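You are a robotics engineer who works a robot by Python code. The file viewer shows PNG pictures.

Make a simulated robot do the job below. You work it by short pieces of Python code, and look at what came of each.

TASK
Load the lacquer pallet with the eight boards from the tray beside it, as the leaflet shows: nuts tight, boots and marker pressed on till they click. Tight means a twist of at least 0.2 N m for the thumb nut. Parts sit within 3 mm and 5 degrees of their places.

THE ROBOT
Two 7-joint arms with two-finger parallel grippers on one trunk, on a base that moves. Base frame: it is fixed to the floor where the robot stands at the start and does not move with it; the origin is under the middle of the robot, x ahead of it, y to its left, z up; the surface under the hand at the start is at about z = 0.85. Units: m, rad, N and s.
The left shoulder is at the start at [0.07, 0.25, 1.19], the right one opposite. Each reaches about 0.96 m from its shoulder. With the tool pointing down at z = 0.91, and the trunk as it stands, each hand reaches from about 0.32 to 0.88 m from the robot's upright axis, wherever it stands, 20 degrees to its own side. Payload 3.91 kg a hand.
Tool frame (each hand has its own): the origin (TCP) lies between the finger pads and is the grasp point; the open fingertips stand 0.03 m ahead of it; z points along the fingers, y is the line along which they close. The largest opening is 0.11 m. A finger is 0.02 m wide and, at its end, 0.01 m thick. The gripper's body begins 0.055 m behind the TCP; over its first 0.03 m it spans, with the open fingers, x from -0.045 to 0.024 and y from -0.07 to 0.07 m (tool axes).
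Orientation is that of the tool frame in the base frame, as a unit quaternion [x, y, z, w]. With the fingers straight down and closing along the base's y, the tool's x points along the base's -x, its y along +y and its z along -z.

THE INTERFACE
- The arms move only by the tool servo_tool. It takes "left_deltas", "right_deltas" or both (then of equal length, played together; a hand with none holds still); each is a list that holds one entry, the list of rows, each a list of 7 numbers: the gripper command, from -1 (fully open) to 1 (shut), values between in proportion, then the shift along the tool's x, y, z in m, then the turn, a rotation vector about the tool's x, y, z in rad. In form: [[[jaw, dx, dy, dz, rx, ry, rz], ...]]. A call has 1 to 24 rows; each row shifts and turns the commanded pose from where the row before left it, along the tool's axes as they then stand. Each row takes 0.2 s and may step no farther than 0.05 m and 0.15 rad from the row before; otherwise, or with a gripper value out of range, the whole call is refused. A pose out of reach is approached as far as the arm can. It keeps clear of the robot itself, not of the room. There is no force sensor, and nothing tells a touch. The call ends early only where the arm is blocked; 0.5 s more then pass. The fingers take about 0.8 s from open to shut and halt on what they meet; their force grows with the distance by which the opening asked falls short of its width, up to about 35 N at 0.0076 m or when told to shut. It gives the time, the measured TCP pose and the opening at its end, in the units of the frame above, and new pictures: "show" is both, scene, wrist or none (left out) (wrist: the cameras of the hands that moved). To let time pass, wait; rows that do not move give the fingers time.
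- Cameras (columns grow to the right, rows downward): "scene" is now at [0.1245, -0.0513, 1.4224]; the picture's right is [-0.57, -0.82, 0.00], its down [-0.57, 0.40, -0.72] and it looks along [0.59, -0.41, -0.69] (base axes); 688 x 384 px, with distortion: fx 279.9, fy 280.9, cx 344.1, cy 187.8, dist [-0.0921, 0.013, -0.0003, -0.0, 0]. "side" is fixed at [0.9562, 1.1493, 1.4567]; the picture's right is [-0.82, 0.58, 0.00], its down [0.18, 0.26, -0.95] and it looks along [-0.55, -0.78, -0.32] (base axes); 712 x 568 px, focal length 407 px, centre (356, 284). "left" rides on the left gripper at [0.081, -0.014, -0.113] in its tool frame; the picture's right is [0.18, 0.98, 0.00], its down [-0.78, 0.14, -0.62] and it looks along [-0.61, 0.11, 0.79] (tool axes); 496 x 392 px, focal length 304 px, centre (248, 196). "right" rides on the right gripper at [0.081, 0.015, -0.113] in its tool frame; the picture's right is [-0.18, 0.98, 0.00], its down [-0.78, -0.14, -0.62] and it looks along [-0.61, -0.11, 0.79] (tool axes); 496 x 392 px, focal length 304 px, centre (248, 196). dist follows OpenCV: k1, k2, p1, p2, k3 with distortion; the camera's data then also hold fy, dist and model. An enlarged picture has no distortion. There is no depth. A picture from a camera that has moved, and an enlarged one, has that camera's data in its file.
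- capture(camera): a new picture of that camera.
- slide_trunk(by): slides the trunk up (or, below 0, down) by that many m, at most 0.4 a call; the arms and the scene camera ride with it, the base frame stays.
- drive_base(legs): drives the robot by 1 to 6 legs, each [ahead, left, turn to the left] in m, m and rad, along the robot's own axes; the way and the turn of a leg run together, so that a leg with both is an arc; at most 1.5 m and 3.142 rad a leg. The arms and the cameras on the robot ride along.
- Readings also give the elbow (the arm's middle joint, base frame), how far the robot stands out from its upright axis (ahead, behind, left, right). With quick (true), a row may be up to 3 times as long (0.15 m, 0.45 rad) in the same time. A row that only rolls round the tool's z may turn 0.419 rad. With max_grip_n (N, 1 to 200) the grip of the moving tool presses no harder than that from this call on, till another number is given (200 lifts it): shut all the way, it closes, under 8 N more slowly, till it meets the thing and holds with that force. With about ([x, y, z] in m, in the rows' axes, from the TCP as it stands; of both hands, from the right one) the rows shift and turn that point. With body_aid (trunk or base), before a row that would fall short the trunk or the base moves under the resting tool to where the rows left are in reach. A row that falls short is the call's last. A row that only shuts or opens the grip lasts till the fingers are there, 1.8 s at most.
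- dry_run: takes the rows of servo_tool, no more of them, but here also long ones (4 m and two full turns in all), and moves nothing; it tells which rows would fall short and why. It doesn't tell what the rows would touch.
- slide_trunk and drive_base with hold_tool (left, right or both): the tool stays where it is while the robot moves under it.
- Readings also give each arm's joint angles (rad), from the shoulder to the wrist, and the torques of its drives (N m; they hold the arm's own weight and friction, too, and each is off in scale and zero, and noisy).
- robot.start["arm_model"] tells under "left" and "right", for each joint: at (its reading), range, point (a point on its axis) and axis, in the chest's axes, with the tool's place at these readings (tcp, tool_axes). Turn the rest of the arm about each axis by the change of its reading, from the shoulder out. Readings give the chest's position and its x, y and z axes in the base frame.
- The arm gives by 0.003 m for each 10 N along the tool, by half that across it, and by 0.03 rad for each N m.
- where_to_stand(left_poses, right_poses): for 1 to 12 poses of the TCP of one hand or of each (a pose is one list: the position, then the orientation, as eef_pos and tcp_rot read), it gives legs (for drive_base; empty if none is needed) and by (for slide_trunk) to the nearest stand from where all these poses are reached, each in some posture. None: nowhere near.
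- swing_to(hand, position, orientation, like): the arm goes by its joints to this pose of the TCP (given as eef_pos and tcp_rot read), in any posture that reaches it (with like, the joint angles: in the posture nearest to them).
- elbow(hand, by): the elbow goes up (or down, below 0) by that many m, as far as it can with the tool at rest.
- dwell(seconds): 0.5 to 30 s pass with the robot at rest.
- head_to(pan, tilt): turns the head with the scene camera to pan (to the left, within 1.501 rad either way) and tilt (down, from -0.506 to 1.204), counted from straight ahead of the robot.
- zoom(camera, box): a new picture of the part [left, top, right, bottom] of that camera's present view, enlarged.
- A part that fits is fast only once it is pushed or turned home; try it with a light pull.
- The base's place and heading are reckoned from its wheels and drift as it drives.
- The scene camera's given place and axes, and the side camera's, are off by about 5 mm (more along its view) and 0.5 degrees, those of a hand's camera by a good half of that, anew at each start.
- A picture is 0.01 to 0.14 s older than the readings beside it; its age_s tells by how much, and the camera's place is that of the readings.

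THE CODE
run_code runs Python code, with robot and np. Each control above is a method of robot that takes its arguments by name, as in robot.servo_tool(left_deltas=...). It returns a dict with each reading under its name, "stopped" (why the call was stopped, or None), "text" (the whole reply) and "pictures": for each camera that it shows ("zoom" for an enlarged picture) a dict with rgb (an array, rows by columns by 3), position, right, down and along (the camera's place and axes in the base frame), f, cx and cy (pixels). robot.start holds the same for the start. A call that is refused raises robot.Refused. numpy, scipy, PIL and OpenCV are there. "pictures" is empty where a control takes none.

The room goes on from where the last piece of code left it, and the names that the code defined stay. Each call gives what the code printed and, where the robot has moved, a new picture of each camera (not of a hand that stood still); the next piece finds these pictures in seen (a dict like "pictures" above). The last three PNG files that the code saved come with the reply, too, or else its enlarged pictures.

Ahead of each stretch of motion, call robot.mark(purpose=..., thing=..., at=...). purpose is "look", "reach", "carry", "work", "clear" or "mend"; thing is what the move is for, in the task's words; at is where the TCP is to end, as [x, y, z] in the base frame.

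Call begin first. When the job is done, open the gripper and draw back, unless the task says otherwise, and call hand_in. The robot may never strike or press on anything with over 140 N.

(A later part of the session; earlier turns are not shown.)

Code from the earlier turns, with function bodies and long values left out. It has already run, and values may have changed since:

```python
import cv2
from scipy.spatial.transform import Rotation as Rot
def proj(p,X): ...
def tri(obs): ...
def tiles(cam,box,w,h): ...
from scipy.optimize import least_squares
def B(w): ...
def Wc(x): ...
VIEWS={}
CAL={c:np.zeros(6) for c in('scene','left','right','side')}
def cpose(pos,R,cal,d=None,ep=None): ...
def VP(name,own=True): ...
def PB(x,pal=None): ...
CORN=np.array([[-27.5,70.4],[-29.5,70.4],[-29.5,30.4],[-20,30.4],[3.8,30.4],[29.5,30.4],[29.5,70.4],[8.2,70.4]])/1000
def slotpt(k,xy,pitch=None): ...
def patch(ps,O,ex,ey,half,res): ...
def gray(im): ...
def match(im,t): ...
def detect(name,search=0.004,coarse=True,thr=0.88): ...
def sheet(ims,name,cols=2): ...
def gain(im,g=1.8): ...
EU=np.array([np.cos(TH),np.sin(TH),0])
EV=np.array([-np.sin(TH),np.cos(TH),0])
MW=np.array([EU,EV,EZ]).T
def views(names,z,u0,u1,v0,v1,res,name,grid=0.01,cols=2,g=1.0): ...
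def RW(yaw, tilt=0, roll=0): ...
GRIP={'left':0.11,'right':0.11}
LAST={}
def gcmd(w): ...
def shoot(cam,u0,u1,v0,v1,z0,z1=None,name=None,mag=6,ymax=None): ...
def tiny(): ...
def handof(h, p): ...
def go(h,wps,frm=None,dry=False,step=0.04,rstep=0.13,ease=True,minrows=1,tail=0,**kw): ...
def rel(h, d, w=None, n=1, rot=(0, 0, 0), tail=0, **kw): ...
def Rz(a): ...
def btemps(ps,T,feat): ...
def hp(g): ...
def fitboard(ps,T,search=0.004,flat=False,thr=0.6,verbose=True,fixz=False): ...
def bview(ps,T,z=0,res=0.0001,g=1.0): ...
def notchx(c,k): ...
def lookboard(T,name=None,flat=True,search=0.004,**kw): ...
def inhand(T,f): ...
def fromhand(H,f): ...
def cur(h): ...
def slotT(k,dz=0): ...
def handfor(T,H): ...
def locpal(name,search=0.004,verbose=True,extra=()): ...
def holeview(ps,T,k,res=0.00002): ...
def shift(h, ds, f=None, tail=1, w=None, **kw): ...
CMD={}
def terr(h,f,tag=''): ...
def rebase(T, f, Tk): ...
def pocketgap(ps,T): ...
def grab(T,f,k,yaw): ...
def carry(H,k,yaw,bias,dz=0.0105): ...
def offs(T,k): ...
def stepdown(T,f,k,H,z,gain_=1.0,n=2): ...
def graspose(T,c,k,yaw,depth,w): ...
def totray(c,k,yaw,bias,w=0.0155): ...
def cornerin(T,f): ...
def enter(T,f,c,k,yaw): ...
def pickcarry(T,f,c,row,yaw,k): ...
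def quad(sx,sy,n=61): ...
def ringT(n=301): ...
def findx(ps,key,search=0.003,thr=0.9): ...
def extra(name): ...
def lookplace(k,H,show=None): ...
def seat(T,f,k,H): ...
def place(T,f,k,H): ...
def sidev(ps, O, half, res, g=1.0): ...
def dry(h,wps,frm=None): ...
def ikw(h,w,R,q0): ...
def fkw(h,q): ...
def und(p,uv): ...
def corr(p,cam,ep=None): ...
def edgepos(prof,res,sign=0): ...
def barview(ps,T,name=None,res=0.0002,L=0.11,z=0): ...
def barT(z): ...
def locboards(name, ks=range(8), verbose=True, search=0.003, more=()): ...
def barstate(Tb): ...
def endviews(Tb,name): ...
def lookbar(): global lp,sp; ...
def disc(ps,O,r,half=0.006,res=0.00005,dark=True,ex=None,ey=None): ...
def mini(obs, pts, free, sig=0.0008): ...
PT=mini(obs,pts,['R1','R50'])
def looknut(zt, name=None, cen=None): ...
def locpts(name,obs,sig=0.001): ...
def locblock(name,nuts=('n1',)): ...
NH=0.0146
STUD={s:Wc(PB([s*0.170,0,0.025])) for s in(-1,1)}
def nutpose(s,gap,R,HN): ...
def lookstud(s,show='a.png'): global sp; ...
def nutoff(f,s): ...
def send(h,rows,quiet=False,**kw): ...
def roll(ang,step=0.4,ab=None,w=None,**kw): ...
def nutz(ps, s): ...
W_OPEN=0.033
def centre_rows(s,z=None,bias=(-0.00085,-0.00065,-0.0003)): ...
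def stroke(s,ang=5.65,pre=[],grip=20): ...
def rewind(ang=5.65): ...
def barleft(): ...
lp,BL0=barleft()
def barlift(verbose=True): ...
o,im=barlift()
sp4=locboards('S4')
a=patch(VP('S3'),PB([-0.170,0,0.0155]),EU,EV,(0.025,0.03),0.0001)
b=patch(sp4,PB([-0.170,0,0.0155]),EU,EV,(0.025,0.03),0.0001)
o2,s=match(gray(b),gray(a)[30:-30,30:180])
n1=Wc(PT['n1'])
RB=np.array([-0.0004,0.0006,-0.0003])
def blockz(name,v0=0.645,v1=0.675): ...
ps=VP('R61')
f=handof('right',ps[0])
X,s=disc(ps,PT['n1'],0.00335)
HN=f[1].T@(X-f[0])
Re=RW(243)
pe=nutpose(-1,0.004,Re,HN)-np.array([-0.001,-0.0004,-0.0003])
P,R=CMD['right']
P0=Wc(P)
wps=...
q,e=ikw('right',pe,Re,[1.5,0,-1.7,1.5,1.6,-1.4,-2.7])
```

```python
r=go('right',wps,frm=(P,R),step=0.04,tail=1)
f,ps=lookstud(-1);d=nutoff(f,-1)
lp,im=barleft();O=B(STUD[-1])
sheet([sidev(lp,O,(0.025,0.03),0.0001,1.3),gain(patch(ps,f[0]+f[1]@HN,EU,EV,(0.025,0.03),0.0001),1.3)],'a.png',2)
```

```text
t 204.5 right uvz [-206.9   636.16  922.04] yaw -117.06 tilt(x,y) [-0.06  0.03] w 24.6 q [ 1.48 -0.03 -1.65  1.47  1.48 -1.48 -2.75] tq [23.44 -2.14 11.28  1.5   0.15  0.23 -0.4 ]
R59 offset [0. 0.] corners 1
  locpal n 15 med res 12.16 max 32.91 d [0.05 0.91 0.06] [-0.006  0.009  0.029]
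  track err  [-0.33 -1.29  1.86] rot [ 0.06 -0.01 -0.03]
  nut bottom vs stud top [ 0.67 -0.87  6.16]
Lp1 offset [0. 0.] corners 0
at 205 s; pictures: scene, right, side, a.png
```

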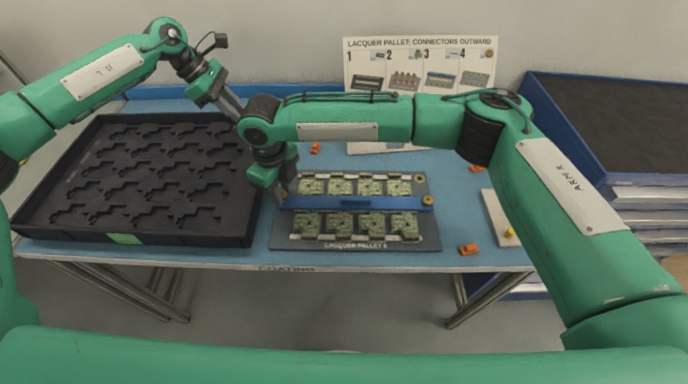

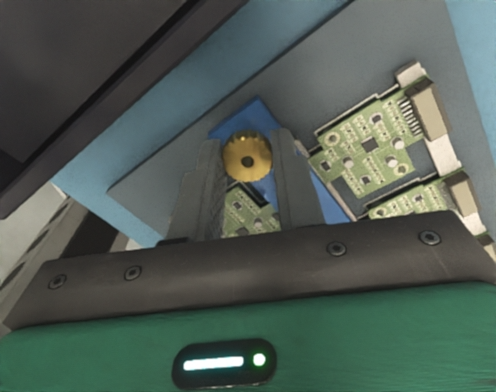

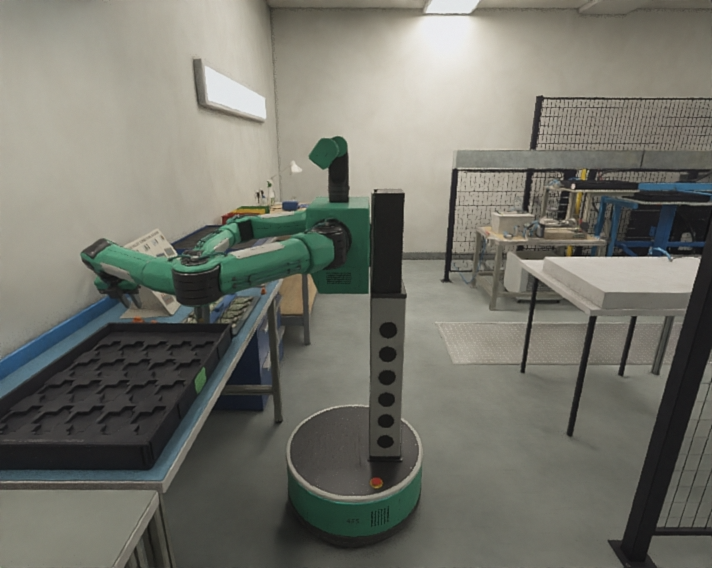

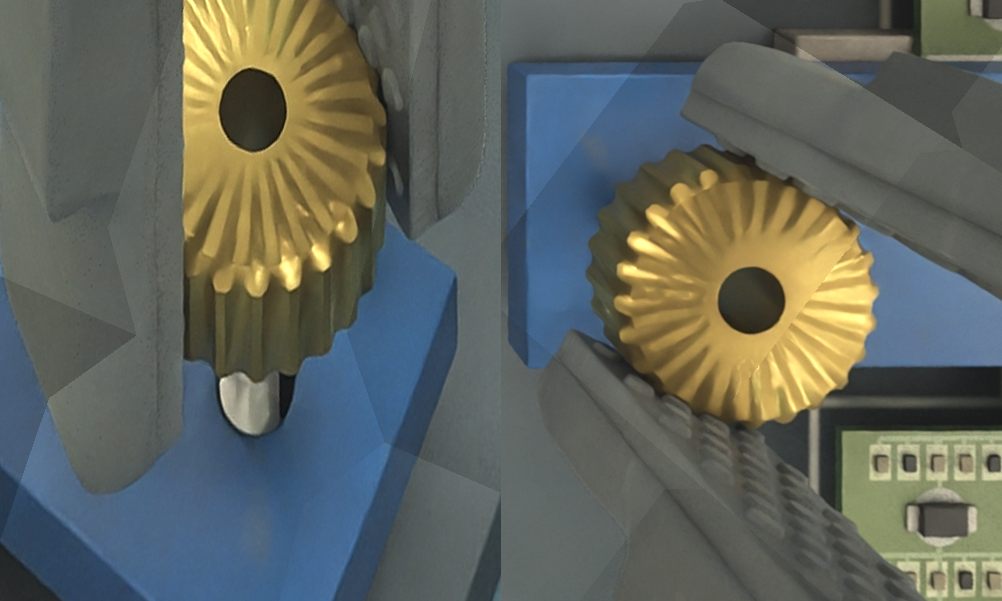

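```python
def locpal(name,search=0.004,verbose=True,extra=()):
    v=VIEWS[name]
    import io,contextlib
    with contextlib.redirect_stdout(io.StringIO()): detect(name,search=search,coarse=False,thr=0.85)
    ks=[k for k in v['obs'] if k[0]=='c'];X=[PB(slotpt(k[1],CORN[k[2]])) for k in ks];ob=[v['obs'][k] for k in ks]
    for Xe,oe in extra: X.append(Xe);ob.append(oe)
    X=np.array(X);ob=np.array(ob)
    def f(d):
        pos,R=cpose(v['pos'],v['R'],CAL[v['cam']],d);c=(X-pos)@R
        return np.r_[(c[:,:2]/c[:,2:]-ob).ravel()/0.0004,d[:3]/0.0015,d[3:]/0.0006]
    pos,R=cpose(v['pos'],v['R'],CAL[v['cam']]);best=None
    for i in list(range(0,len(X),max(1,len(X)//10))):
        dr=R@np.r_[ob[i],1];Y=pos+dr*(X[i][2]-pos[2])/dr[2];d0=np.r_[X[i]-Y,0,0,0]
        s=least_squares(f,d0,loss='soft_l1',f_scale=2,x_scale=1e-3);s=least_squares(f,s.x,loss='cauchy',f_scale=2,x_scale=1e-3)
        if best is None or s.cost<best.cost: best=s
    s=best;v['d']=s.x;e=np.abs(s.fun[:-6]).reshape(-1,2).max(1);v['inl']=int((e<4).sum())
    if verbose: print('  locpal n',len(X),'inliers',v['inl'],'med res %.2f'%np.median(e),'d',(Wc(s.x[:3])*1000).round(2),np.degrees(s.x[3:]).round(3))
    return VP(name)
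_lb=locboards
def locboards(name,ks=range(8),verbose=True):
    _lb(name,ks,False,0.005);return _lb(name,ks,verbose,0.0015)
ps=locboards('R59',[0,1,4,5]);f=handof('right',ps[0]);terr('right',f);d=nutoff(f,-1)
# cross-check: the nut's hole as the left camera sees it
Xl,sl=disc(lp,f[0]+f[1]@HN,0.00335);Xr,sr=disc(ps,f[0]+f[1]@HN,0.00335)
X,e=tri([(lp[0],proj(lp[0],Xl)),(ps[0],proj(ps[0],Xr))]);print('both cameras',(Wc(X)-[0,0,NH]-STUD[-1])*1000,e,sl,sr);tiny()
```

```text
locpal n 25 inliers 23 med res 0.91 d [-2.43  0.2  -0.75] [0.033 0.016 0.269]
  track err  [-1.84 -0.39  1.05] rot [0.04 0.02 0.21]
  nut bottom vs stud top [-0.84  0.02  5.35]
both cameras [ 0.012  -0.6079  3.7736] [7.741341177448473e-05, 7.741341177443033e-05] 0.9806725978851318 0.988682746887207
at 205 s; pictures: t.png
```

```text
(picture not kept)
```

```python
shoot('scene',-0.25,0.17,0.51,0.77,0.86,0.91,name='S4');sp=locboards('S4')
Xn=f[0]+f[1]@HN;Xs,ss=disc(sp,Xn,0.00335);print(ss,(Wc(Xs-Xn))*1000)
X,e=tri([(lp[0],proj(lp[0],Xl)),(ps[0],proj(ps[0],Xr)),(sp[0],proj(sp[0],Xs))]);print('three cameras',(Wc(X)-[0,0,NH]-STUD[-1])*1000,np.array(e)*1000,f[1].T@(X-f[0])*1000)
im=gain(patch(sp,Xn,EU,EV,(0.025,0.03),0.0001),1.5);cv2.circle(im,(250,300),131,(255,0,0),1);cv2.circle(im,(250,300),33,(255,0,0),1)
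sheet([im,sidev(sp,B(STUD[-1]),(0.025,0.03),0.0001,1.5)],'a.png')
```

```text
locpal n 103 inliers 103 med res 0.36 d [ 0.37  0.63 -0.26] [-0.001 -0.012  0.064]
0.9029175639152527 [0.4024 0.2134 0.    ]
three cameras [-0.5739  0.1856  5.2078] [0.157  0.3063 0.1665] [ 0.7697  0.2694 16.909 ]
at 205 s; pictures: a.png
```

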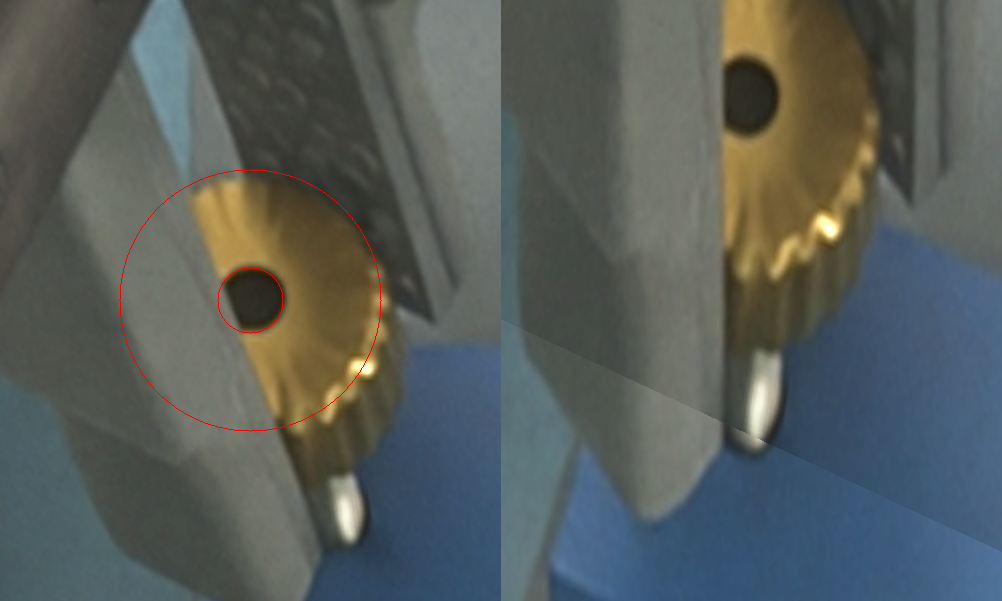

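```python
r=shift('right',[[0.0005,0,-0.002],[0,0,-0.0025]],f=f,tail=1)
f,ps=lookstud(-1);d=nutoff(f,-1)
if np.linalg.norm(d[:2])<0.0008:
    dz=-0.006-d[2]
    r=shift('right',[[-d[0]*0.6,-d[1]*0.6,dz*0.35],[0,0,dz*0.35],[0,0,dz*0.3]],f=f,tail=1)
    f,ps=lookstud(-1);d=nutoff(f,-1);nutz(ps,-1)
tiny()
```

```text
t 205.4 right uvz [-205.3   636.57  916.6 ] yaw -116.94 tilt(x,y) [0.02 0.  ] w 24.6 q [ 1.47 -0.03 -1.66  1.47  1.48 -1.48 -2.75] tq [23.18 -2.62 10.7   0.82  0.03  0.07 -0.4 ]
  locpal n 21 inliers 19 med res 1.06 d [-1.97  0.4  -0.79] [0.056 0.018 0.068]
  track err  [-0.49 -0.03  0.06] rot [-0.07  0.05  0.13]
  nut bottom vs stud top [ 1.    0.34 -0.14]
at 205 s; pictures: scene, right, side, t.png
```

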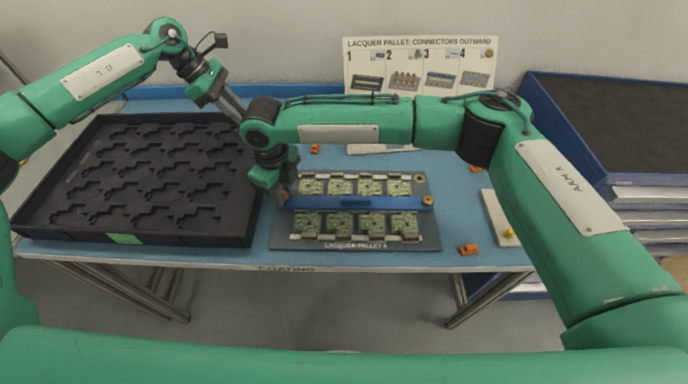

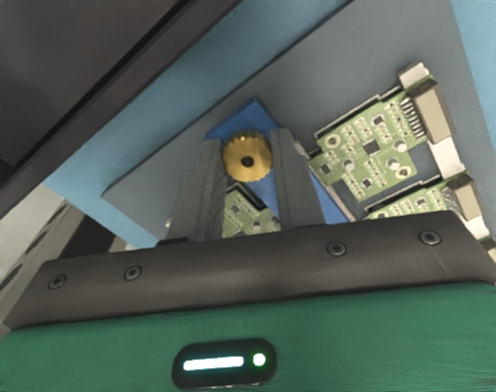

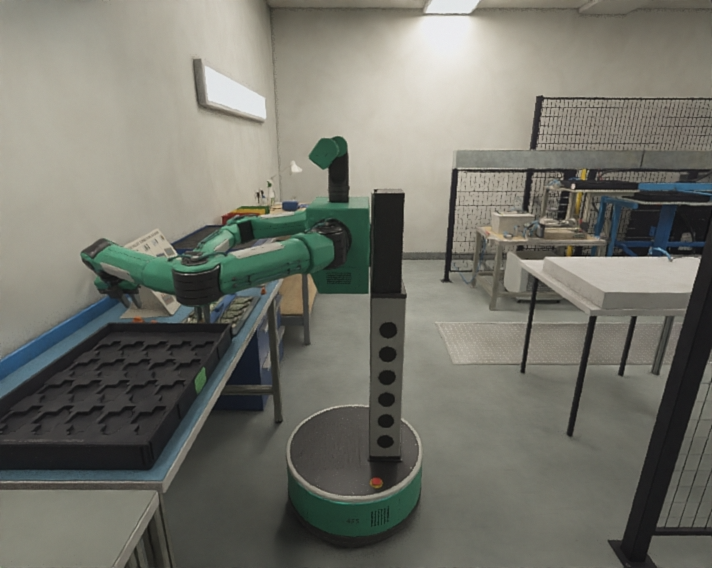

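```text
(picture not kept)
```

```python
r=shift('right',[[-0.0008,-0.0003,-0.0003],[0,0,-0.002]],f=f,tail=1)
f,ps=lookstud(-1);d=nutoff(f,-1)
if np.linalg.norm(d[:2])<0.0008 and d[2]<-0.0013:
    dz=-0.006-d[2]
    r=shift('right',[[-d[0]*0.5,-d[1]*0.5,dz*0.5],[0,0,dz*0.5]],f=f,tail=1)
    f,ps=lookstud(-1);d=nutoff(f,-1);nutz(ps,-1)
tiny()
```

```text
t 206.0 right uvz [-205.76  636.32  914.7 ] yaw -117.01 tilt(x,y) [0.04 0.  ] w 24.6 q [ 1.47 -0.04 -1.66  1.46  1.47 -1.48 -2.75] tq [23.86 -3.19 11.25  1.26  0.    0.21 -0.35]
  locpal n 22 inliers 19 med res 1.19 d [-2.81  0.82 -1.29] [0.119 0.01  0.117]
  track err  [-1.06  0.44 -0.07] rot [-0.11  0.11  0.11]
  nut bottom vs stud top [-0.39  0.5  -2.57]
t 206.7 right uvz [-204.98  634.85  910.79] yaw -116.91 tilt(x,y) [0.05 0.01] w 24.6 q [ 1.46 -0.03 -1.66  1.46  1.47 -1.47 -2.75] tq [22.41 -2.54 10.06  0.56 -0.03  0.05 -0.38]
  locpal n 22 inliers 20 med res 1.32 d [-3.14  1.94 -0.19] [0.134 0.002 0.032]
  track err  [-0.92  0.23  0.53] rot [-0.12  0.14  0.12]
  nut bottom vs stud top [-0.06  0.05 -5.4 ]
  nut bottom by ray -5.64 (miss 0.01, score 0.96)
at 207 s; pictures: scene, right, side, t.png
```

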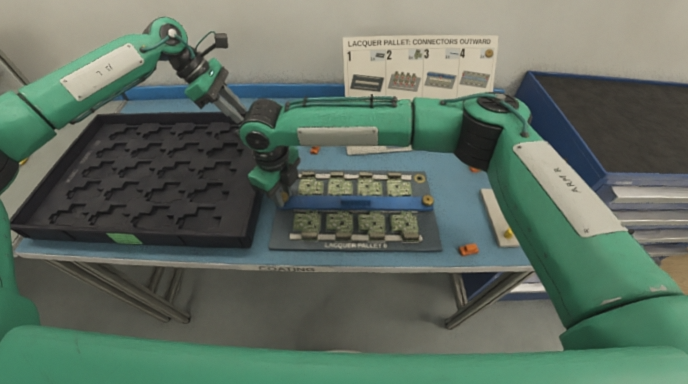

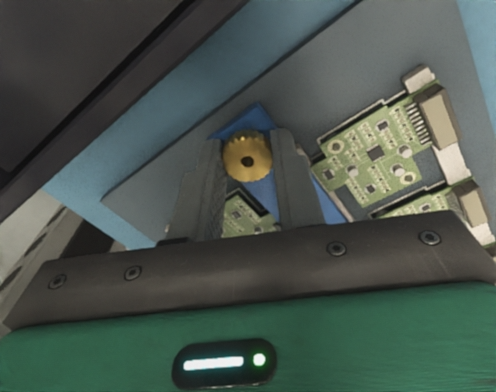

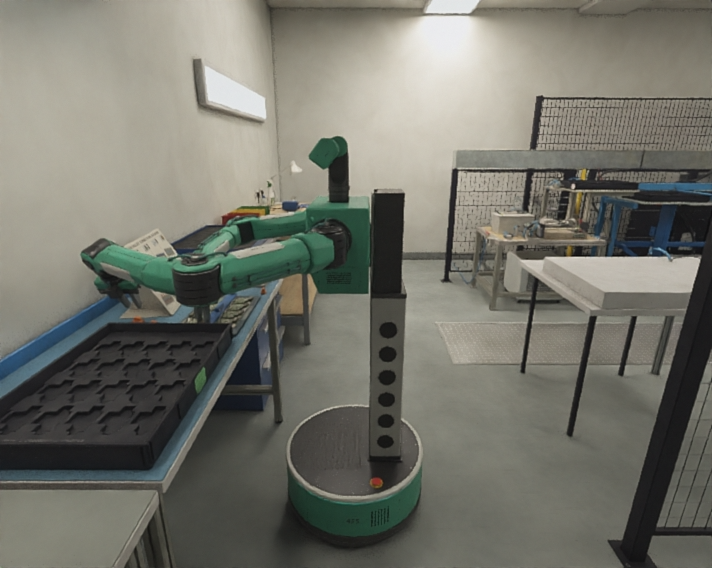

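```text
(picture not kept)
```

```python
robot.mark(purpose="work",thing="second thumb nut (screw it down)",at=list(f[0]-[0,0,0.003]))
rows=[[1,0,0,0,0,0,0.4]]*7+[[1,0,0,0.0009,0,0,0.1]]+[[1,0,0,0,0,0,0.385]]*7
txt=robot.dry_run(right_deltas=[rows])['text'];print(txt)
if 'every row' in txt:
    r=send('right',rows,about=[0.0009,0,0]);f,ps=lookstud(-1);z1=nutz(ps,-1)
    if z1<-0.006:
        g=gcmd(W_OPEN);GRIP['right']=W_OPEN
        send('right',[[g,0,0,0,0,0,0]]+[[g,0,0,0,0,0,-0.4]]*14,about=[0.0009,0,0],quiet=True)
        f,ps,zn=stroke(-1,5.6,pre=centre_rows(-1,0.0238,(-0.0009,0.0002,-0.0003)))
        rewind(5.6);f,ps,zn=stroke(-1,5.6)
tiny()
```

```text
every row is in reach
t 210.2 right uvz [-205.15  637.5   911.41] yaw -77.94 tilt(x,y) [ 0.04 -0.14] w 24.6 q [ 1.18 -0.05 -1.34  1.46  1.14 -1.76  2.77] tq [20.3  -5.42  8.36  4.97  0.59 -0.09 -0.32]
  locpal n 8 inliers 8 med res 0.82 d [-3.1  -0.57 -1.97] [0.014 0.009 0.282]
  track err  [-0.96  0.25  0.3 ] rot [-0.02 -0.14 -0.09]
  nut bottom by ray -6.60 (miss 0.10, score 0.86)
t 217.8 right uvz [-207.48  635.8   908.12] yaw -77.84 tilt(x,y) [-0.08  0.11] w 24.7 q [ 1.19 -0.05 -1.36  1.46  1.15 -1.74  2.77] tq [22.2  -6.44  9.74  4.65  0.56 -0.15 -0.39]
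  locpal n 9 inliers 9 med res 1.13 d [-1.18  0.4  -0.81] [0.009 0.007 0.669]
  track err  [-0.47  0.3  -1.38] rot [0.04 0.13 0.4 ]
  nut bottom by ray -7.34 (miss 0.07, score 0.82)
t 225.4 right uvz [-207.12  636.37  907.65] yaw -77.77 tilt(x,y) [ 0.07 -0.1 ] w 25.1 q [ 1.19 -0.05 -1.36  1.46  1.16 -1.74  2.77] tq [21.61 -6.8  10.21  4.83  0.49 -0.25 -0.34]
  locpal n 9 inliers 8 med res 1.06 d [-1.38  0.59 -0.29] [0.009 0.008 0.275]
  track err  [-0.28  0.5  -1.33] rot [-0.06 -0.11  0.08]
  nut bottom by ray -8.06 (miss 0.19, score 0.77)
at 225 s; pictures: scene, right, side, t.png
```

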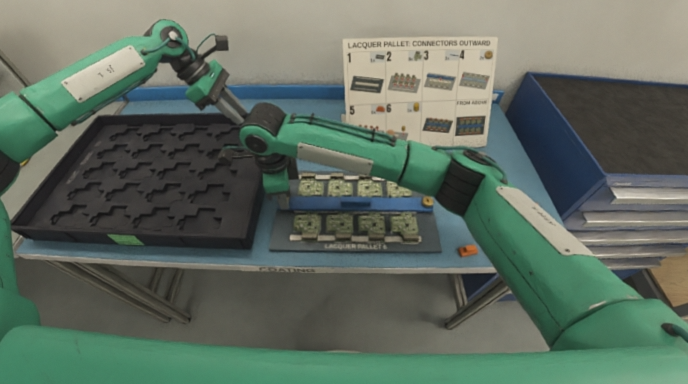

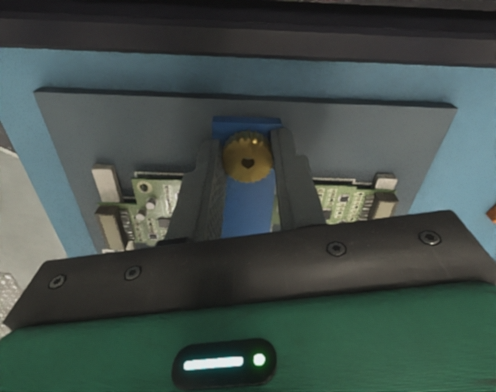

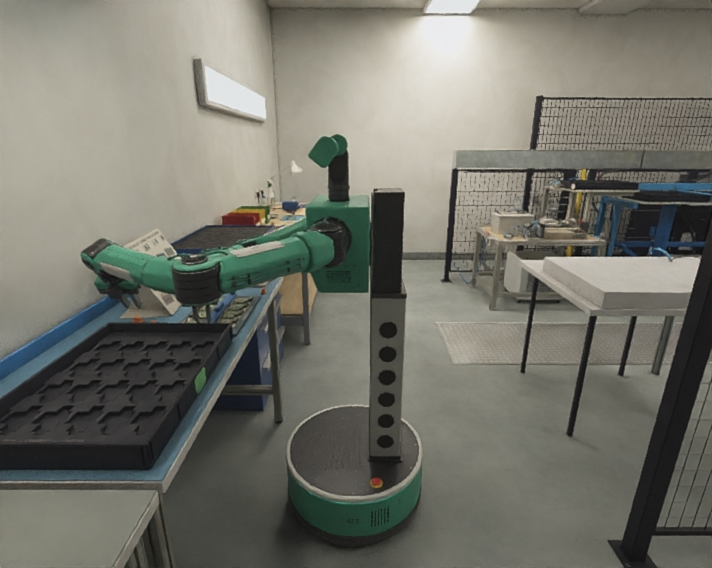

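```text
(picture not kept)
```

```python
rewind(5.6);f,ps,zn=stroke(-1,5.6)
tq0=LAST['right']['right_joint torques'][6];tot=22.4
if tq0<-0.22:
    rewind(5.6);GRIP['right']=0
    r=send('right',[[1,0,0,0,0,0,0]]+[[1,0,0,0,0,0,0.4]]*3,max_grip_n=20);tot+=1.2
    for i in range(9):
        if r['right_joint torques'][6]>-0.15 or r['right_joint angles'][6]>2.2: break
        r=roll(0.4,step=0.2);tot+=0.4
print('total',tot)
f,ps=lookstud(-1);zn=nutz(ps,-1);tiny()
```

```text
t 233.0 right uvz [-206.66  638.24  906.91] yaw -77.47 tilt(x,y) [ 0.01 -0.08] w 24.7 q [ 1.2  -0.05 -1.37  1.46  1.18 -1.73  2.77] tq [24.97 -5.86 12.2   5.    0.02  0.12 -0.41]
  locpal n 8 inliers 8 med res 0.84 d [-2.39 -1.33 -0.59] [0.031 0.041 0.096]
  track err  [-0.83  0.12 -2.36] rot [-0.05 -0.08  0.19]
  nut bottom by ray -9.18 (miss 0.10, score 0.75)
t 238.3 right uvz [-208.62  634.26  909.85] yaw 174.59 tilt(x,y) [-0.14 -0.13] w 24.8 q [ 1.44 -0.04 -1.64  1.46  1.44 -1.49 -1.56] tq [23.58 -3.05 10.93  0.52 -0.17  0.03 -0.41]
t 239.1 right uvz [-208.16  635.57  908.23] yaw 151.89 tilt(x,y) [-0.13 -0.19] w 24.8 q [ 1.42 -0.04 -1.62  1.46  1.42 -1.51 -1.17] tq [23.26 -2.79 11.24  1.16  0.   -0.38 -0.33]
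t 239.8 right uvz [-208.23  635.11  908.1 ] yaw 128.86 tilt(x,y) [-0.16 -0.17] w 24.8 q [ 1.41 -0.03 -1.61  1.46  1.42 -1.51 -0.77] tq [22.6  -0.96  9.85  1.21  0.02 -0.58 -0.3 ]
t 240.5 right uvz [-208.79  635.1   909.73] yaw 105.79 tilt(x,y) [-0.27 -0.14] w 24.8 q [ 1.39 -0.03 -1.59  1.46  1.39 -1.54 -0.37] tq [23.02 -1.29 10.61  1.84  0.02 -0.45 -0.38]
t 241.2 right uvz [-209.84  636.61  909.32] yaw 82.82 tilt(x,y) [-0.2  -0.19] w 24.8 q [ 1.38 -0.03 -1.57  1.46  1.38 -1.54  0.03] tq [23.28 -1.52 10.85  2.16  0.05 -0.65 -0.31]
t 241.9 right uvz [-209.24  637.12  909.16] yaw 59.93 tilt(x,y) [-0.14 -0.21] w 24.8 q [ 1.35 -0.03 -1.55  1.46  1.35 -1.57  0.42] tq [22.63 -2.3  10.54  3.08  0.54 -0.65 -0.2 ]
t 242.6 right uvz [-207.74  635.31  908.21] yaw 37.40 tilt(x,y) [ 0.11 -0.27] w 24.8 q [ 1.34 -0.03 -1.53  1.46  1.32 -1.58  0.82] tq [21.69 -4.   10.62  3.43  0.46 -0.41 -0.22]
t 243.5 right uvz [-207.83  635.55  908.68] yaw 14.02 tilt(x,y) [0.1  0.31] w 25.2 q [ 1.31 -0.04 -1.5   1.45  1.3  -1.62  1.21] tq [23.27 -5.33 11.23  2.08 -0.18  0.59 -0.29]
t 244.4 right uvz [-208.24  636.6   908.96] yaw -8.71 tilt(x,y) [-0.12  0.29] w 24.7 q [ 1.3  -0.04 -1.48  1.46  1.29 -1.63  1.6 ] tq [23.58 -4.69 10.71  2.92 -0.13  0.07 -0.17]
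t 245.2 right uvz [-208.81  638.41  909.24] yaw -31.53 tilt(x,y) [0.01 0.33] w 25.2 q [ 1.26 -0.04 -1.44  1.46  1.25 -1.67  1.99] tq [22.32 -5.   10.7   3.5   0.07  0.03 -0.19]
total 27.199999999999985
  locpal n 26 inliers 26 med res 0.92 d [ 0.09 -1.73 -0.89] [-0.023  0.078  0.614]
  track err  [-1.01  0.33 -0.33] rot [-0.34  0.1   0.82]
  nut bottom by ray -9.61 (miss 0.13, score 0.89)
at 245 s; pictures: scene, right, side, t.png
```

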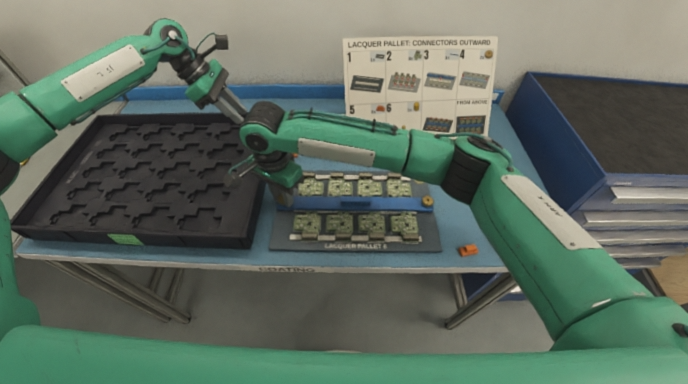

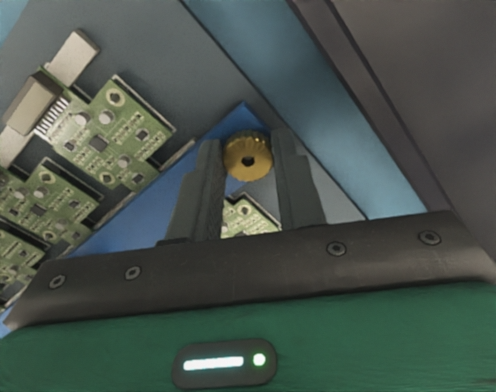

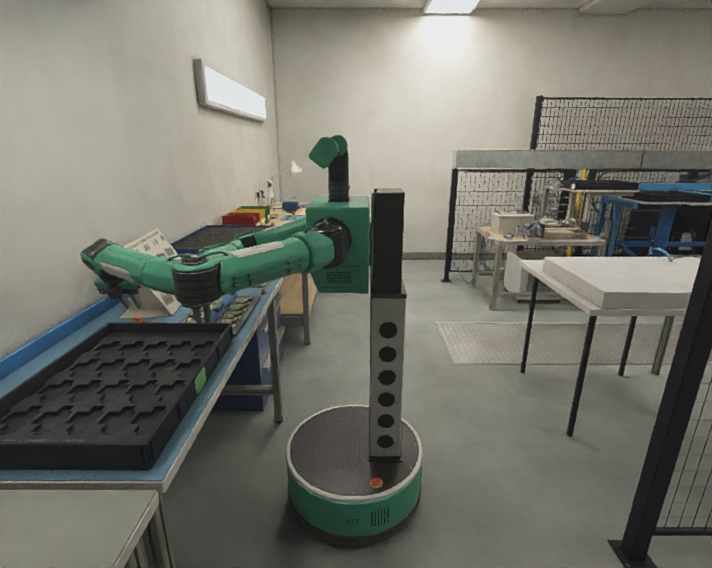

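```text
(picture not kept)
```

```python
def nutphase(s):
    f=cur('right');w=STUD[s]+[0,0,0.005];ps=shoot('right',w[0]-0.016,w[0]+0.016,w[1]-0.016,w[1]+0.016,w[2]);f=handof('right',ps[0])
    zt=(f[1].T@(B(w)-f[0]))[2];X,sc=disc(ps,f[0]+f[1]@[0,0,zt],0.00335,half=0.004,ex=f[1][:,0],ey=-f[1][:,1])
    im=patch(ps,X,-f[1][:,1],f[1][:,0],(0.016,0.02),0.00005);c=im.astype(np.float32);gold=c[...,0]-c[...,2]
    a=np.radians(np.arange(-45,45,0.25));rr=np.arange(0.0118,0.0133,0.0001)
    xs=320+rr[:,None]*np.sin(a)/0.00005;ys=400+rr[:,None]*np.cos(a)/0.00005
    pr=cv2.remap((gold>12).astype(np.float32),xs.astype(np.float32),ys.astype(np.float32),cv2.INTER_LINEAR).mean(0);pr-=np.polyval(np.polyfit(a,pr,2),a)
    z=(pr*np.exp(-24j*a)).mean();print('  knurl phase in the hand %.1f deg (strength %.2f)'%(np.degrees(np.angle(z))/24,abs(z)));return gain(im,1.5)
i0=nutphase(-1)
r=send('right',[[1,0,0,0,0,0,0],[1,0,0,0,0,0,0.09]],max_grip_n=35);i1=nutphase(-1)
r=roll(0.09);i2=nutphase(-1)
sheet([i0,i1,i2],'a.png',3)
```

```text
knurl phase in the hand -0.1 deg (strength 0.10)
t 245.9 right uvz [-207.74  636.71  909.91] yaw -36.55 tilt(x,y) [0.17 0.09] w 24.6 q [ 1.26 -0.04 -1.44  1.46  1.25 -1.66  2.08] tq [22.46 -5.1  10.53  3.5   0.04 -0.13 -0.21]
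  knurl phase in the hand 5.2 deg (strength 0.10)
t 246.5 right uvz [-206.3   637.17  908.78] yaw -42.05 tilt(x,y) [0.24 0.13] w 24.5 q [ 1.26 -0.04 -1.44  1.45  1.24 -1.68  2.17] tq [22.14 -5.05 10.66  3.1   0.06  0.01 -0.29]
  knurl phase in the hand -4.4 deg (strength 0.10)
at 246 s; pictures: scene, right, side, a.png
```

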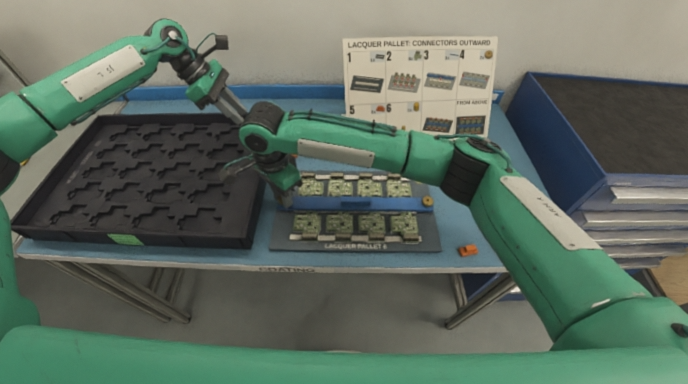

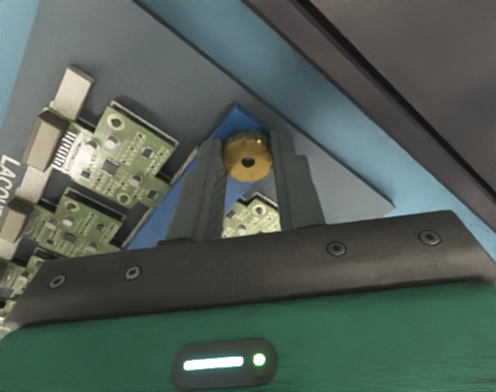

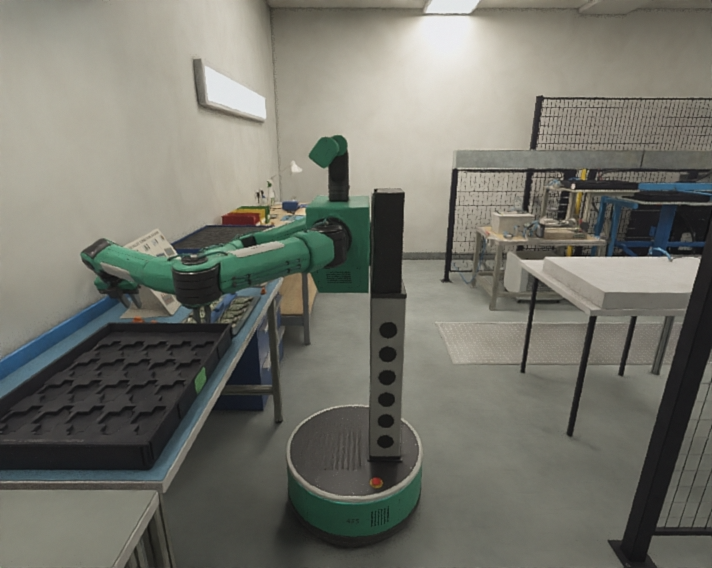

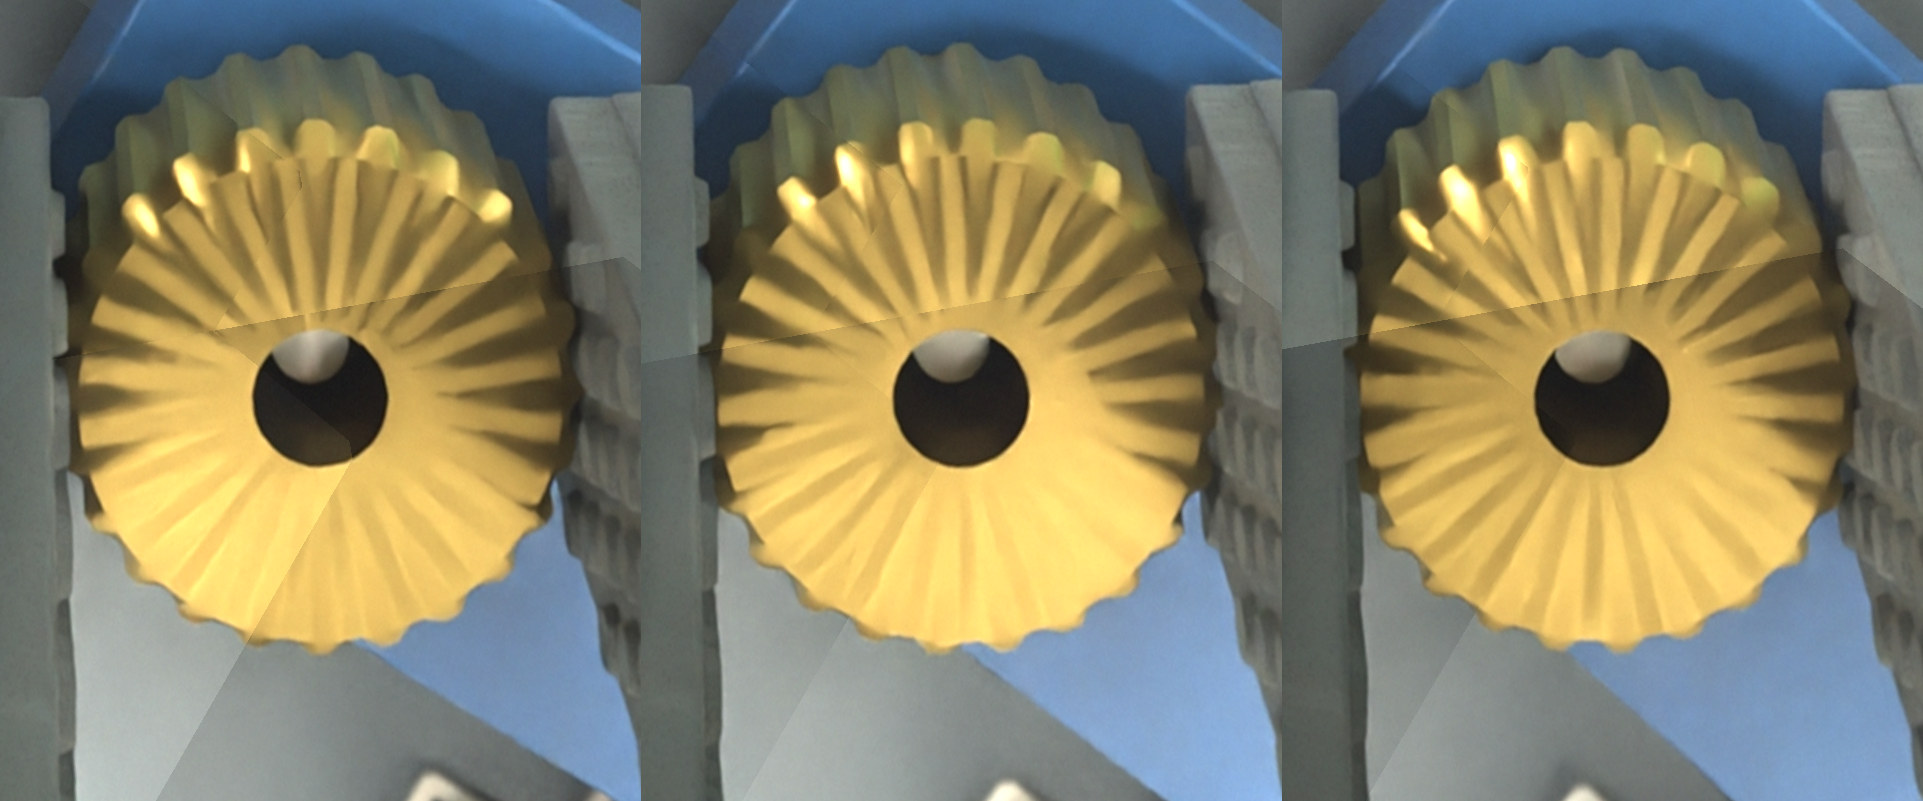

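```python
f,ps=lookstud(-1);zn=nutz(ps,-1);y1=Wc(Rot.from_matrix(f[1]@CMD['right'][1].T).as_rotvec())[2]
print(robot.dwell(seconds=0.5)['right_joint torques'])
f,ps=lookstud(-1)
robot.mark(purpose="clear",thing="second thumb nut",at=list(f[0]+[0,0,0.02]))
r=rel('right',[0,0,0],w=0.034)
f,ps=lookstud(-1);zn=nutz(ps,-1);y2=Wc(Rot.from_matrix(f[1]@CMD['right'][1].T).as_rotvec())[2];print('wind-up deg',np.degrees(y1-y2),'N m',(y1-y2)/0.03)
shoot('scene',-0.25,0.17,0.51,0.77,0.86,0.91,name='S4');sp=locboards('S4');lp,im=barleft()
sheet([sidev(sp,B(STUD[1]),(0.03,0.03),0.0001,1.5),sidev(lp,B(STUD[-1]),(0.03,0.03),0.0001,1.5)],'a.png')
```

```text
locpal n 23 inliers 22 med res 1.01 d [-2.99 -0.81 -0.5 ] [ 0.003 -0.016  0.392]
  track err  [-1.42  0.   -0.41] rot [-0.24 -0.08  0.39]
  nut bottom by ray -9.80 (miss 0.17, score 0.87)
[23.36, -5.27, 10.44, 2.78, 0.25, -0.19, -0.42]
  locpal n 23 inliers 22 med res 1.20 d [-3.2  -0.35 -0.5 ] [ 0.008 -0.01   0.066]
  track err  [-1.35  0.08 -0.42] rot [-0.25 -0.07 -0.01]
t 247.5 right uvz [-207.05  636.66  908.96] yaw -42.16 tilt(x,y) [0.3  0.15] w 33.6 q [ 1.26 -0.04 -1.44  1.45  1.24 -1.68  2.17] tq [23.46 -5.63 10.48  3.78  0.11  0.12 -0.37]
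  locpal n 21 inliers 20 med res 1.02 d [-2.39  0.31 -0.71] [0.006 0.007 0.066]
  track err  [-1.27  0.21 -0.44] rot [-0.32 -0.12 -0.04]
  nut bottom by ray -9.67 (miss 0.19, score 0.86)
wind-up deg 0.4360587472274029 N m 0.25368869570799585
  locpal n 97 inliers 97 med res 0.36 d [ 0.38  0.54 -0.25] [-0.004 -0.034  0.049]
at 248 s; pictures: scene, right, side, a.png
```

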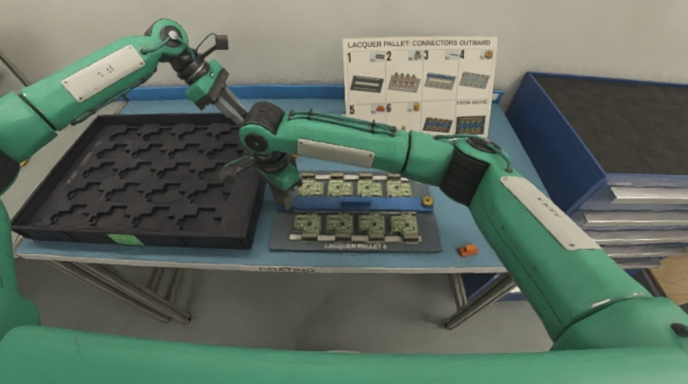

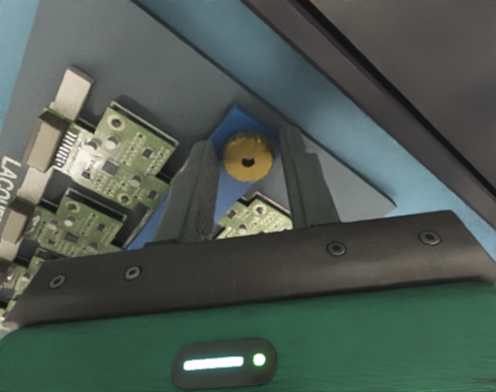

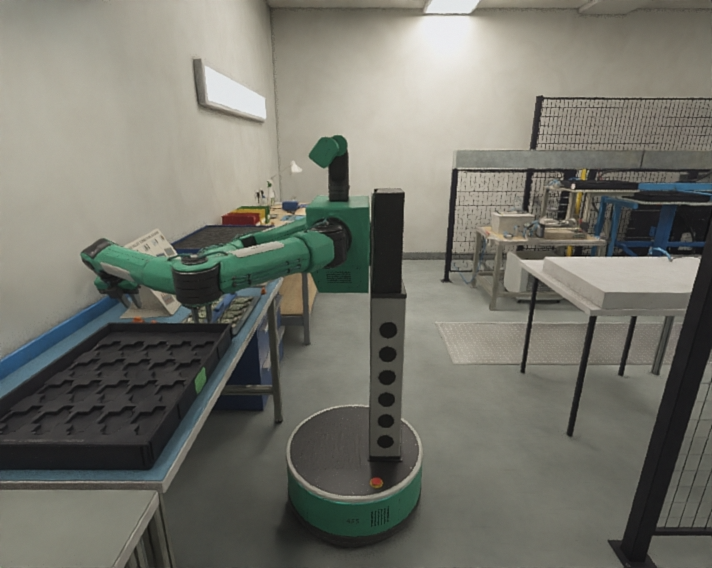

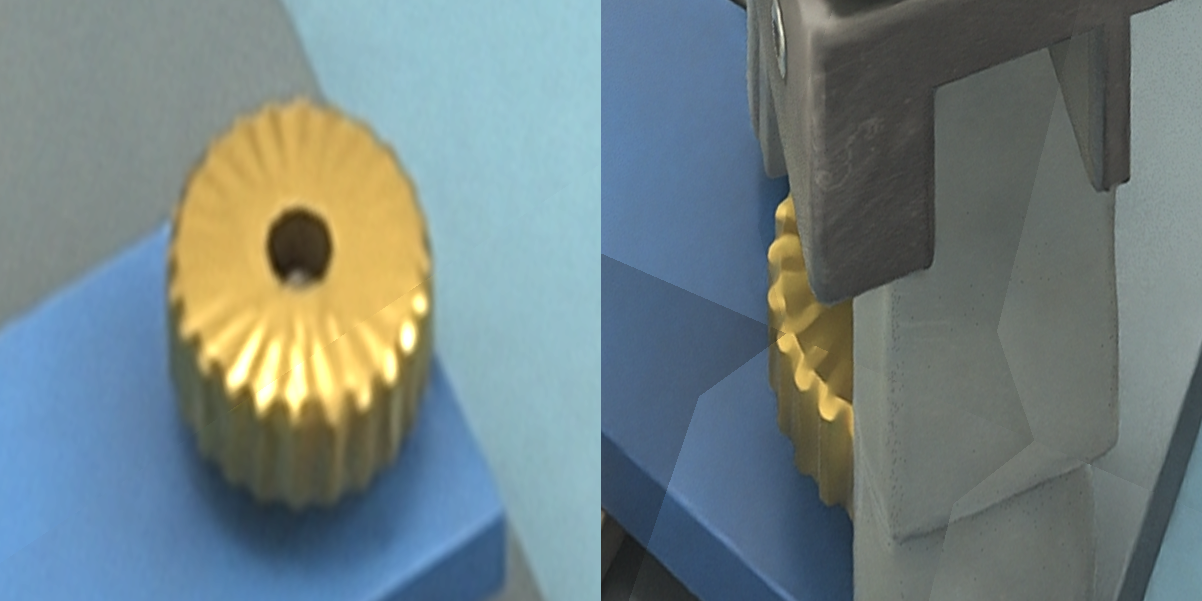

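```python
def nutphase(s,ps=None,f=None):
    if ps is None: f,ps=lookstud(s)
    w=STUD[s]+[0,0,0.005];zt=(f[1].T@(B(w)-f[0]))[2];X,sc=disc(ps,f[0]+f[1]@[0,0,zt],0.00335,half=0.004,ex=f[1][:,0],ey=-f[1][:,1])
    im=patch(ps,X,-f[1][:,1],f[1][:,0],(0.016,0.02),0.00005);c=im.astype(np.float32);gold=c[...,0]-c[...,2]
    a=np.radians(np.arange(-45,45,0.25));rr=np.arange(0.0118,0.0133,0.0001)
    xs=320+rr[:,None]*np.sin(a)/0.00005;ys=400+rr[:,None]*np.cos(a)/0.00005
    pr=cv2.remap((gold>np.percentile(gold[560:600,280:360],50)*0.4).astype(np.float32),xs.astype(np.float32),ys.astype(np.float32),cv2.INTER_LINEAR).mean(0);pr-=np.polyval(np.polyfit(a,pr,2),a)
    z=(pr*np.exp(-24j*a)).mean();ph=np.degrees(np.angle(z))/24;M=MW.T@f[1];yaw=np.degrees(np.arctan2(M[1,1],M[0,1]))
    print('  knurl in hand %.1f, on the bench %.1f deg (mod 15), strength %.2f'%(ph,(yaw+ph)%15,abs(z)));return (yaw+ph)%15
nutphase(-1,ps,f)
robot.mark(purpose="work",thing="second thumb nut (tighten)",at=list(f[0]))
GRIP['right']=0;r=send('right',[[1,0,0,0,0,0,0],[1,0,0,0,0,0,0.3],[1,0,0,0,0,0,0.3]],max_grip_n=35)
nutphase(-1);tiny()
```

```text
knurl in hand -4.2, on the bench 13.7 deg (mod 15), strength 0.10
t 248.8 right uvz [-207.51  635.45  908.42] yaw -75.93 tilt(x,y) [ 0.05 -0.01] w 24.6 q [ 1.21 -0.05 -1.38  1.46  1.18 -1.72  2.75] tq [22.01 -4.71 10.41  4.1   0.27 -0.33  0.01]
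  locpal n 8 inliers 8 med res 0.97 d [-1.73  0.93 -0.29] [0.007 0.01  0.502]
  track err  [-1.06  0.25 -0.55] rot [-0.06 -0.02  1.  ]
  knurl in hand -6.8, on the bench 7.8 deg (mod 15), strength 0.09
at 249 s; pictures: scene, right, side, t.png
```

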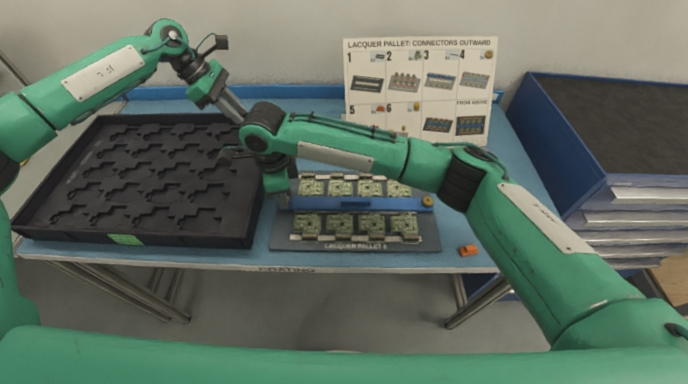

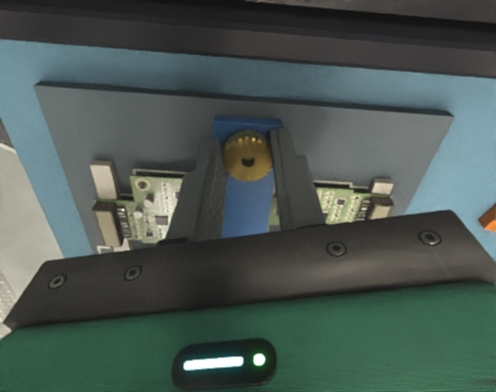

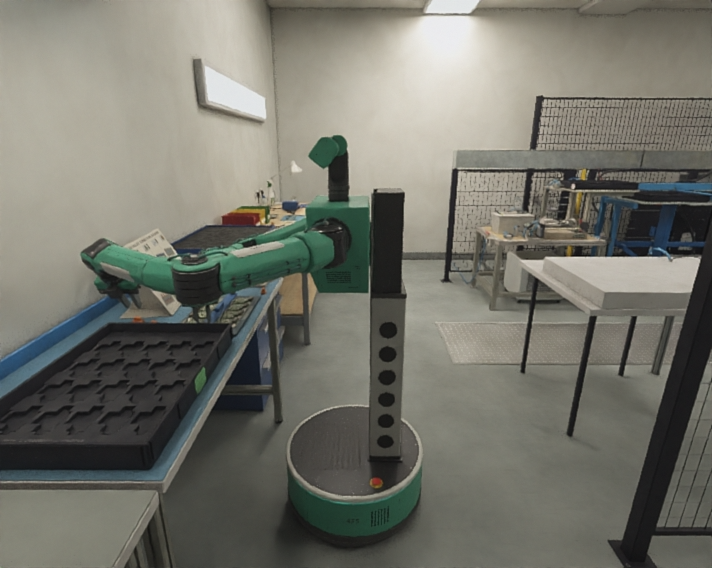

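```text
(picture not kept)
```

```python
robot.mark(purpose="clear",thing="second thumb nut",at=list(CMD['right'][0]+[0,0,0.02]))
rel('right',[0,0,0],w=0.035,quiet=True);nutphase(-1)
P,R=CMD['right'];P0=Wc(P);pe=STUD[1]+[0,0,0.0233]-np.array([-0.0008,-0.0005,-0.0003])
robot.mark(purpose="reach",thing="first thumb nut",at=list(B(pe)))
wps=[(P0+[0,0,0.02],R,0.036),(P0+[0.04,0,0.04],RW(-58),0.038),(pe+[-0.04,0,0.04],RW(35),0.038),(pe+[0,0,0.022],RW(45),0.038),(pe+[0,0,0.006],RW(45),0.038),(pe,RW(45),0.038)]
dry('right',wps,(P,R));r=go('right',wps,frm=(P,R),tail=1)
f,ps=lookstud(1);nutz(ps,1);nutphase(1,ps,f);print('TCP vs stud',(Wc(f[0])-STUD[1])*1000);tiny()
```

```text
locpal n 6 inliers 5 med res 1.21 d [-2.04  1.38 -1.44] [0.013 0.004 0.004]
  track err  [-0.49  0.25 -0.69] rot [-0.09 -0.03  0.03]
  knurl in hand -5.9, on the bench 7.8 deg (mod 15), strength 0.09
19 19 every row is in reach
t 254.2 right uvz [130.81 637.94 909.5 ] yaw 44.95 tilt(x,y) [0.14 0.24] w 37.5 q [ 1.27  0.79 -1.44  1.97  1.34 -1.58  0.36] tq [19.45  0.98 10.17  2.8   0.01  0.17 -0.38]
  locpal n 22 inliers 22 med res 0.74 d [ 0.45 -0.18 -0.58] [-0.013  0.018 -0.044]
  track err  [-0.31  0.06  0.73] rot [-0.07 -0.29 -0.09]
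  nut bottom by ray -9.44 (miss 0.10, score 0.92)
  knurl in hand 1.7, on the bench 1.6 deg (mod 15), strength 0.09
TCP vs stud [ 0.4917  0.5569 24.3262]
at 254 s; pictures: scene, right, side, t.png
```

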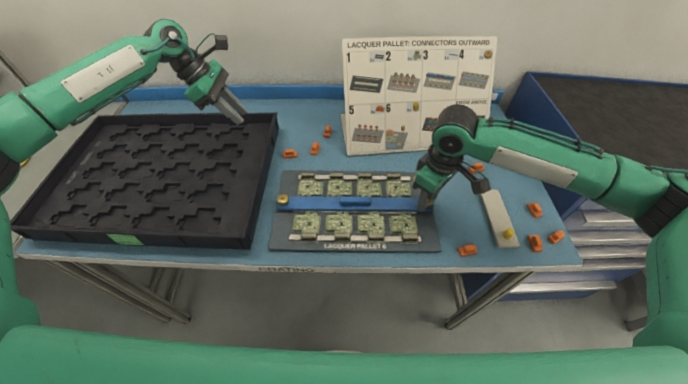

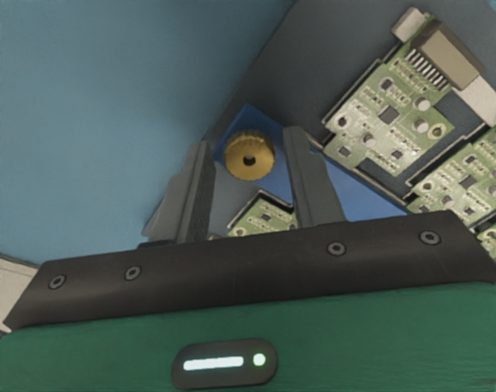

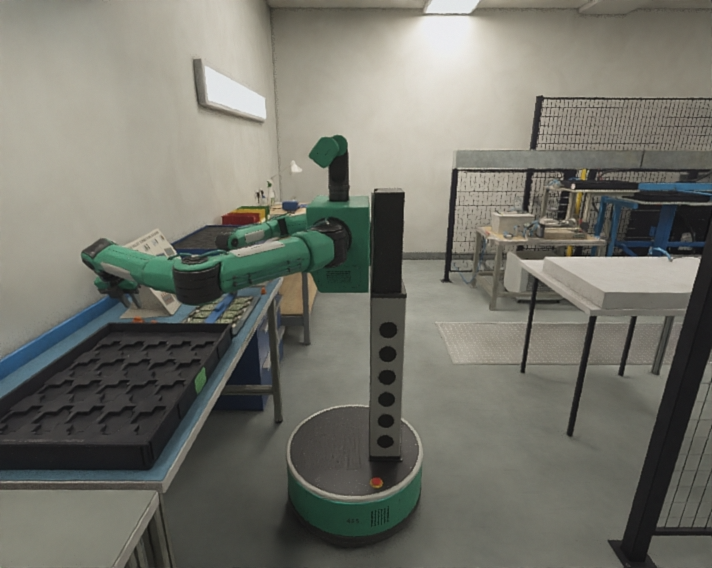

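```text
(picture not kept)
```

```python
robot.mark(purpose="work",thing="first thumb nut (tighten)",at=list(f[0]))
d=f[1].T@B([-0.0003,-0.0003,-0.0007])
GRIP['right']=0;r=send('right',[[gcmd(0.033)]+[float(x) for x in d]+[0,0,0],[1,0,0,0,0,0,0]]+[[1,0,0,0,0,0,0.3]]*4,max_grip_n=35)
f,ps=lookstud(1);nutz(ps,1);nutphase(1,ps,f);tiny()
```

```text
t 256.3 right uvz [133.26 637.13 907.81] yaw -23.31 tilt(x,y) [0.18 0.24] w 24.5 q [ 1.2   0.78 -1.35  1.96  1.31 -1.63  1.54] tq [19.32  0.78 11.42  2.76  0.25  0.4  -0.03]
  locpal n 19 inliers 18 med res 0.81 d [-1.77  0.22 -0.56] [-0.002  0.001  0.367]
  track err  [-0.29  0.2  -0.23] rot [-0.29 -0.07  0.81]
  nut bottom by ray -9.33 (miss 0.08, score 0.92)
  knurl in hand 7.2, on the bench 14.3 deg (mod 15), strength 0.09
at 256 s; pictures: scene, right, side, t.png
```

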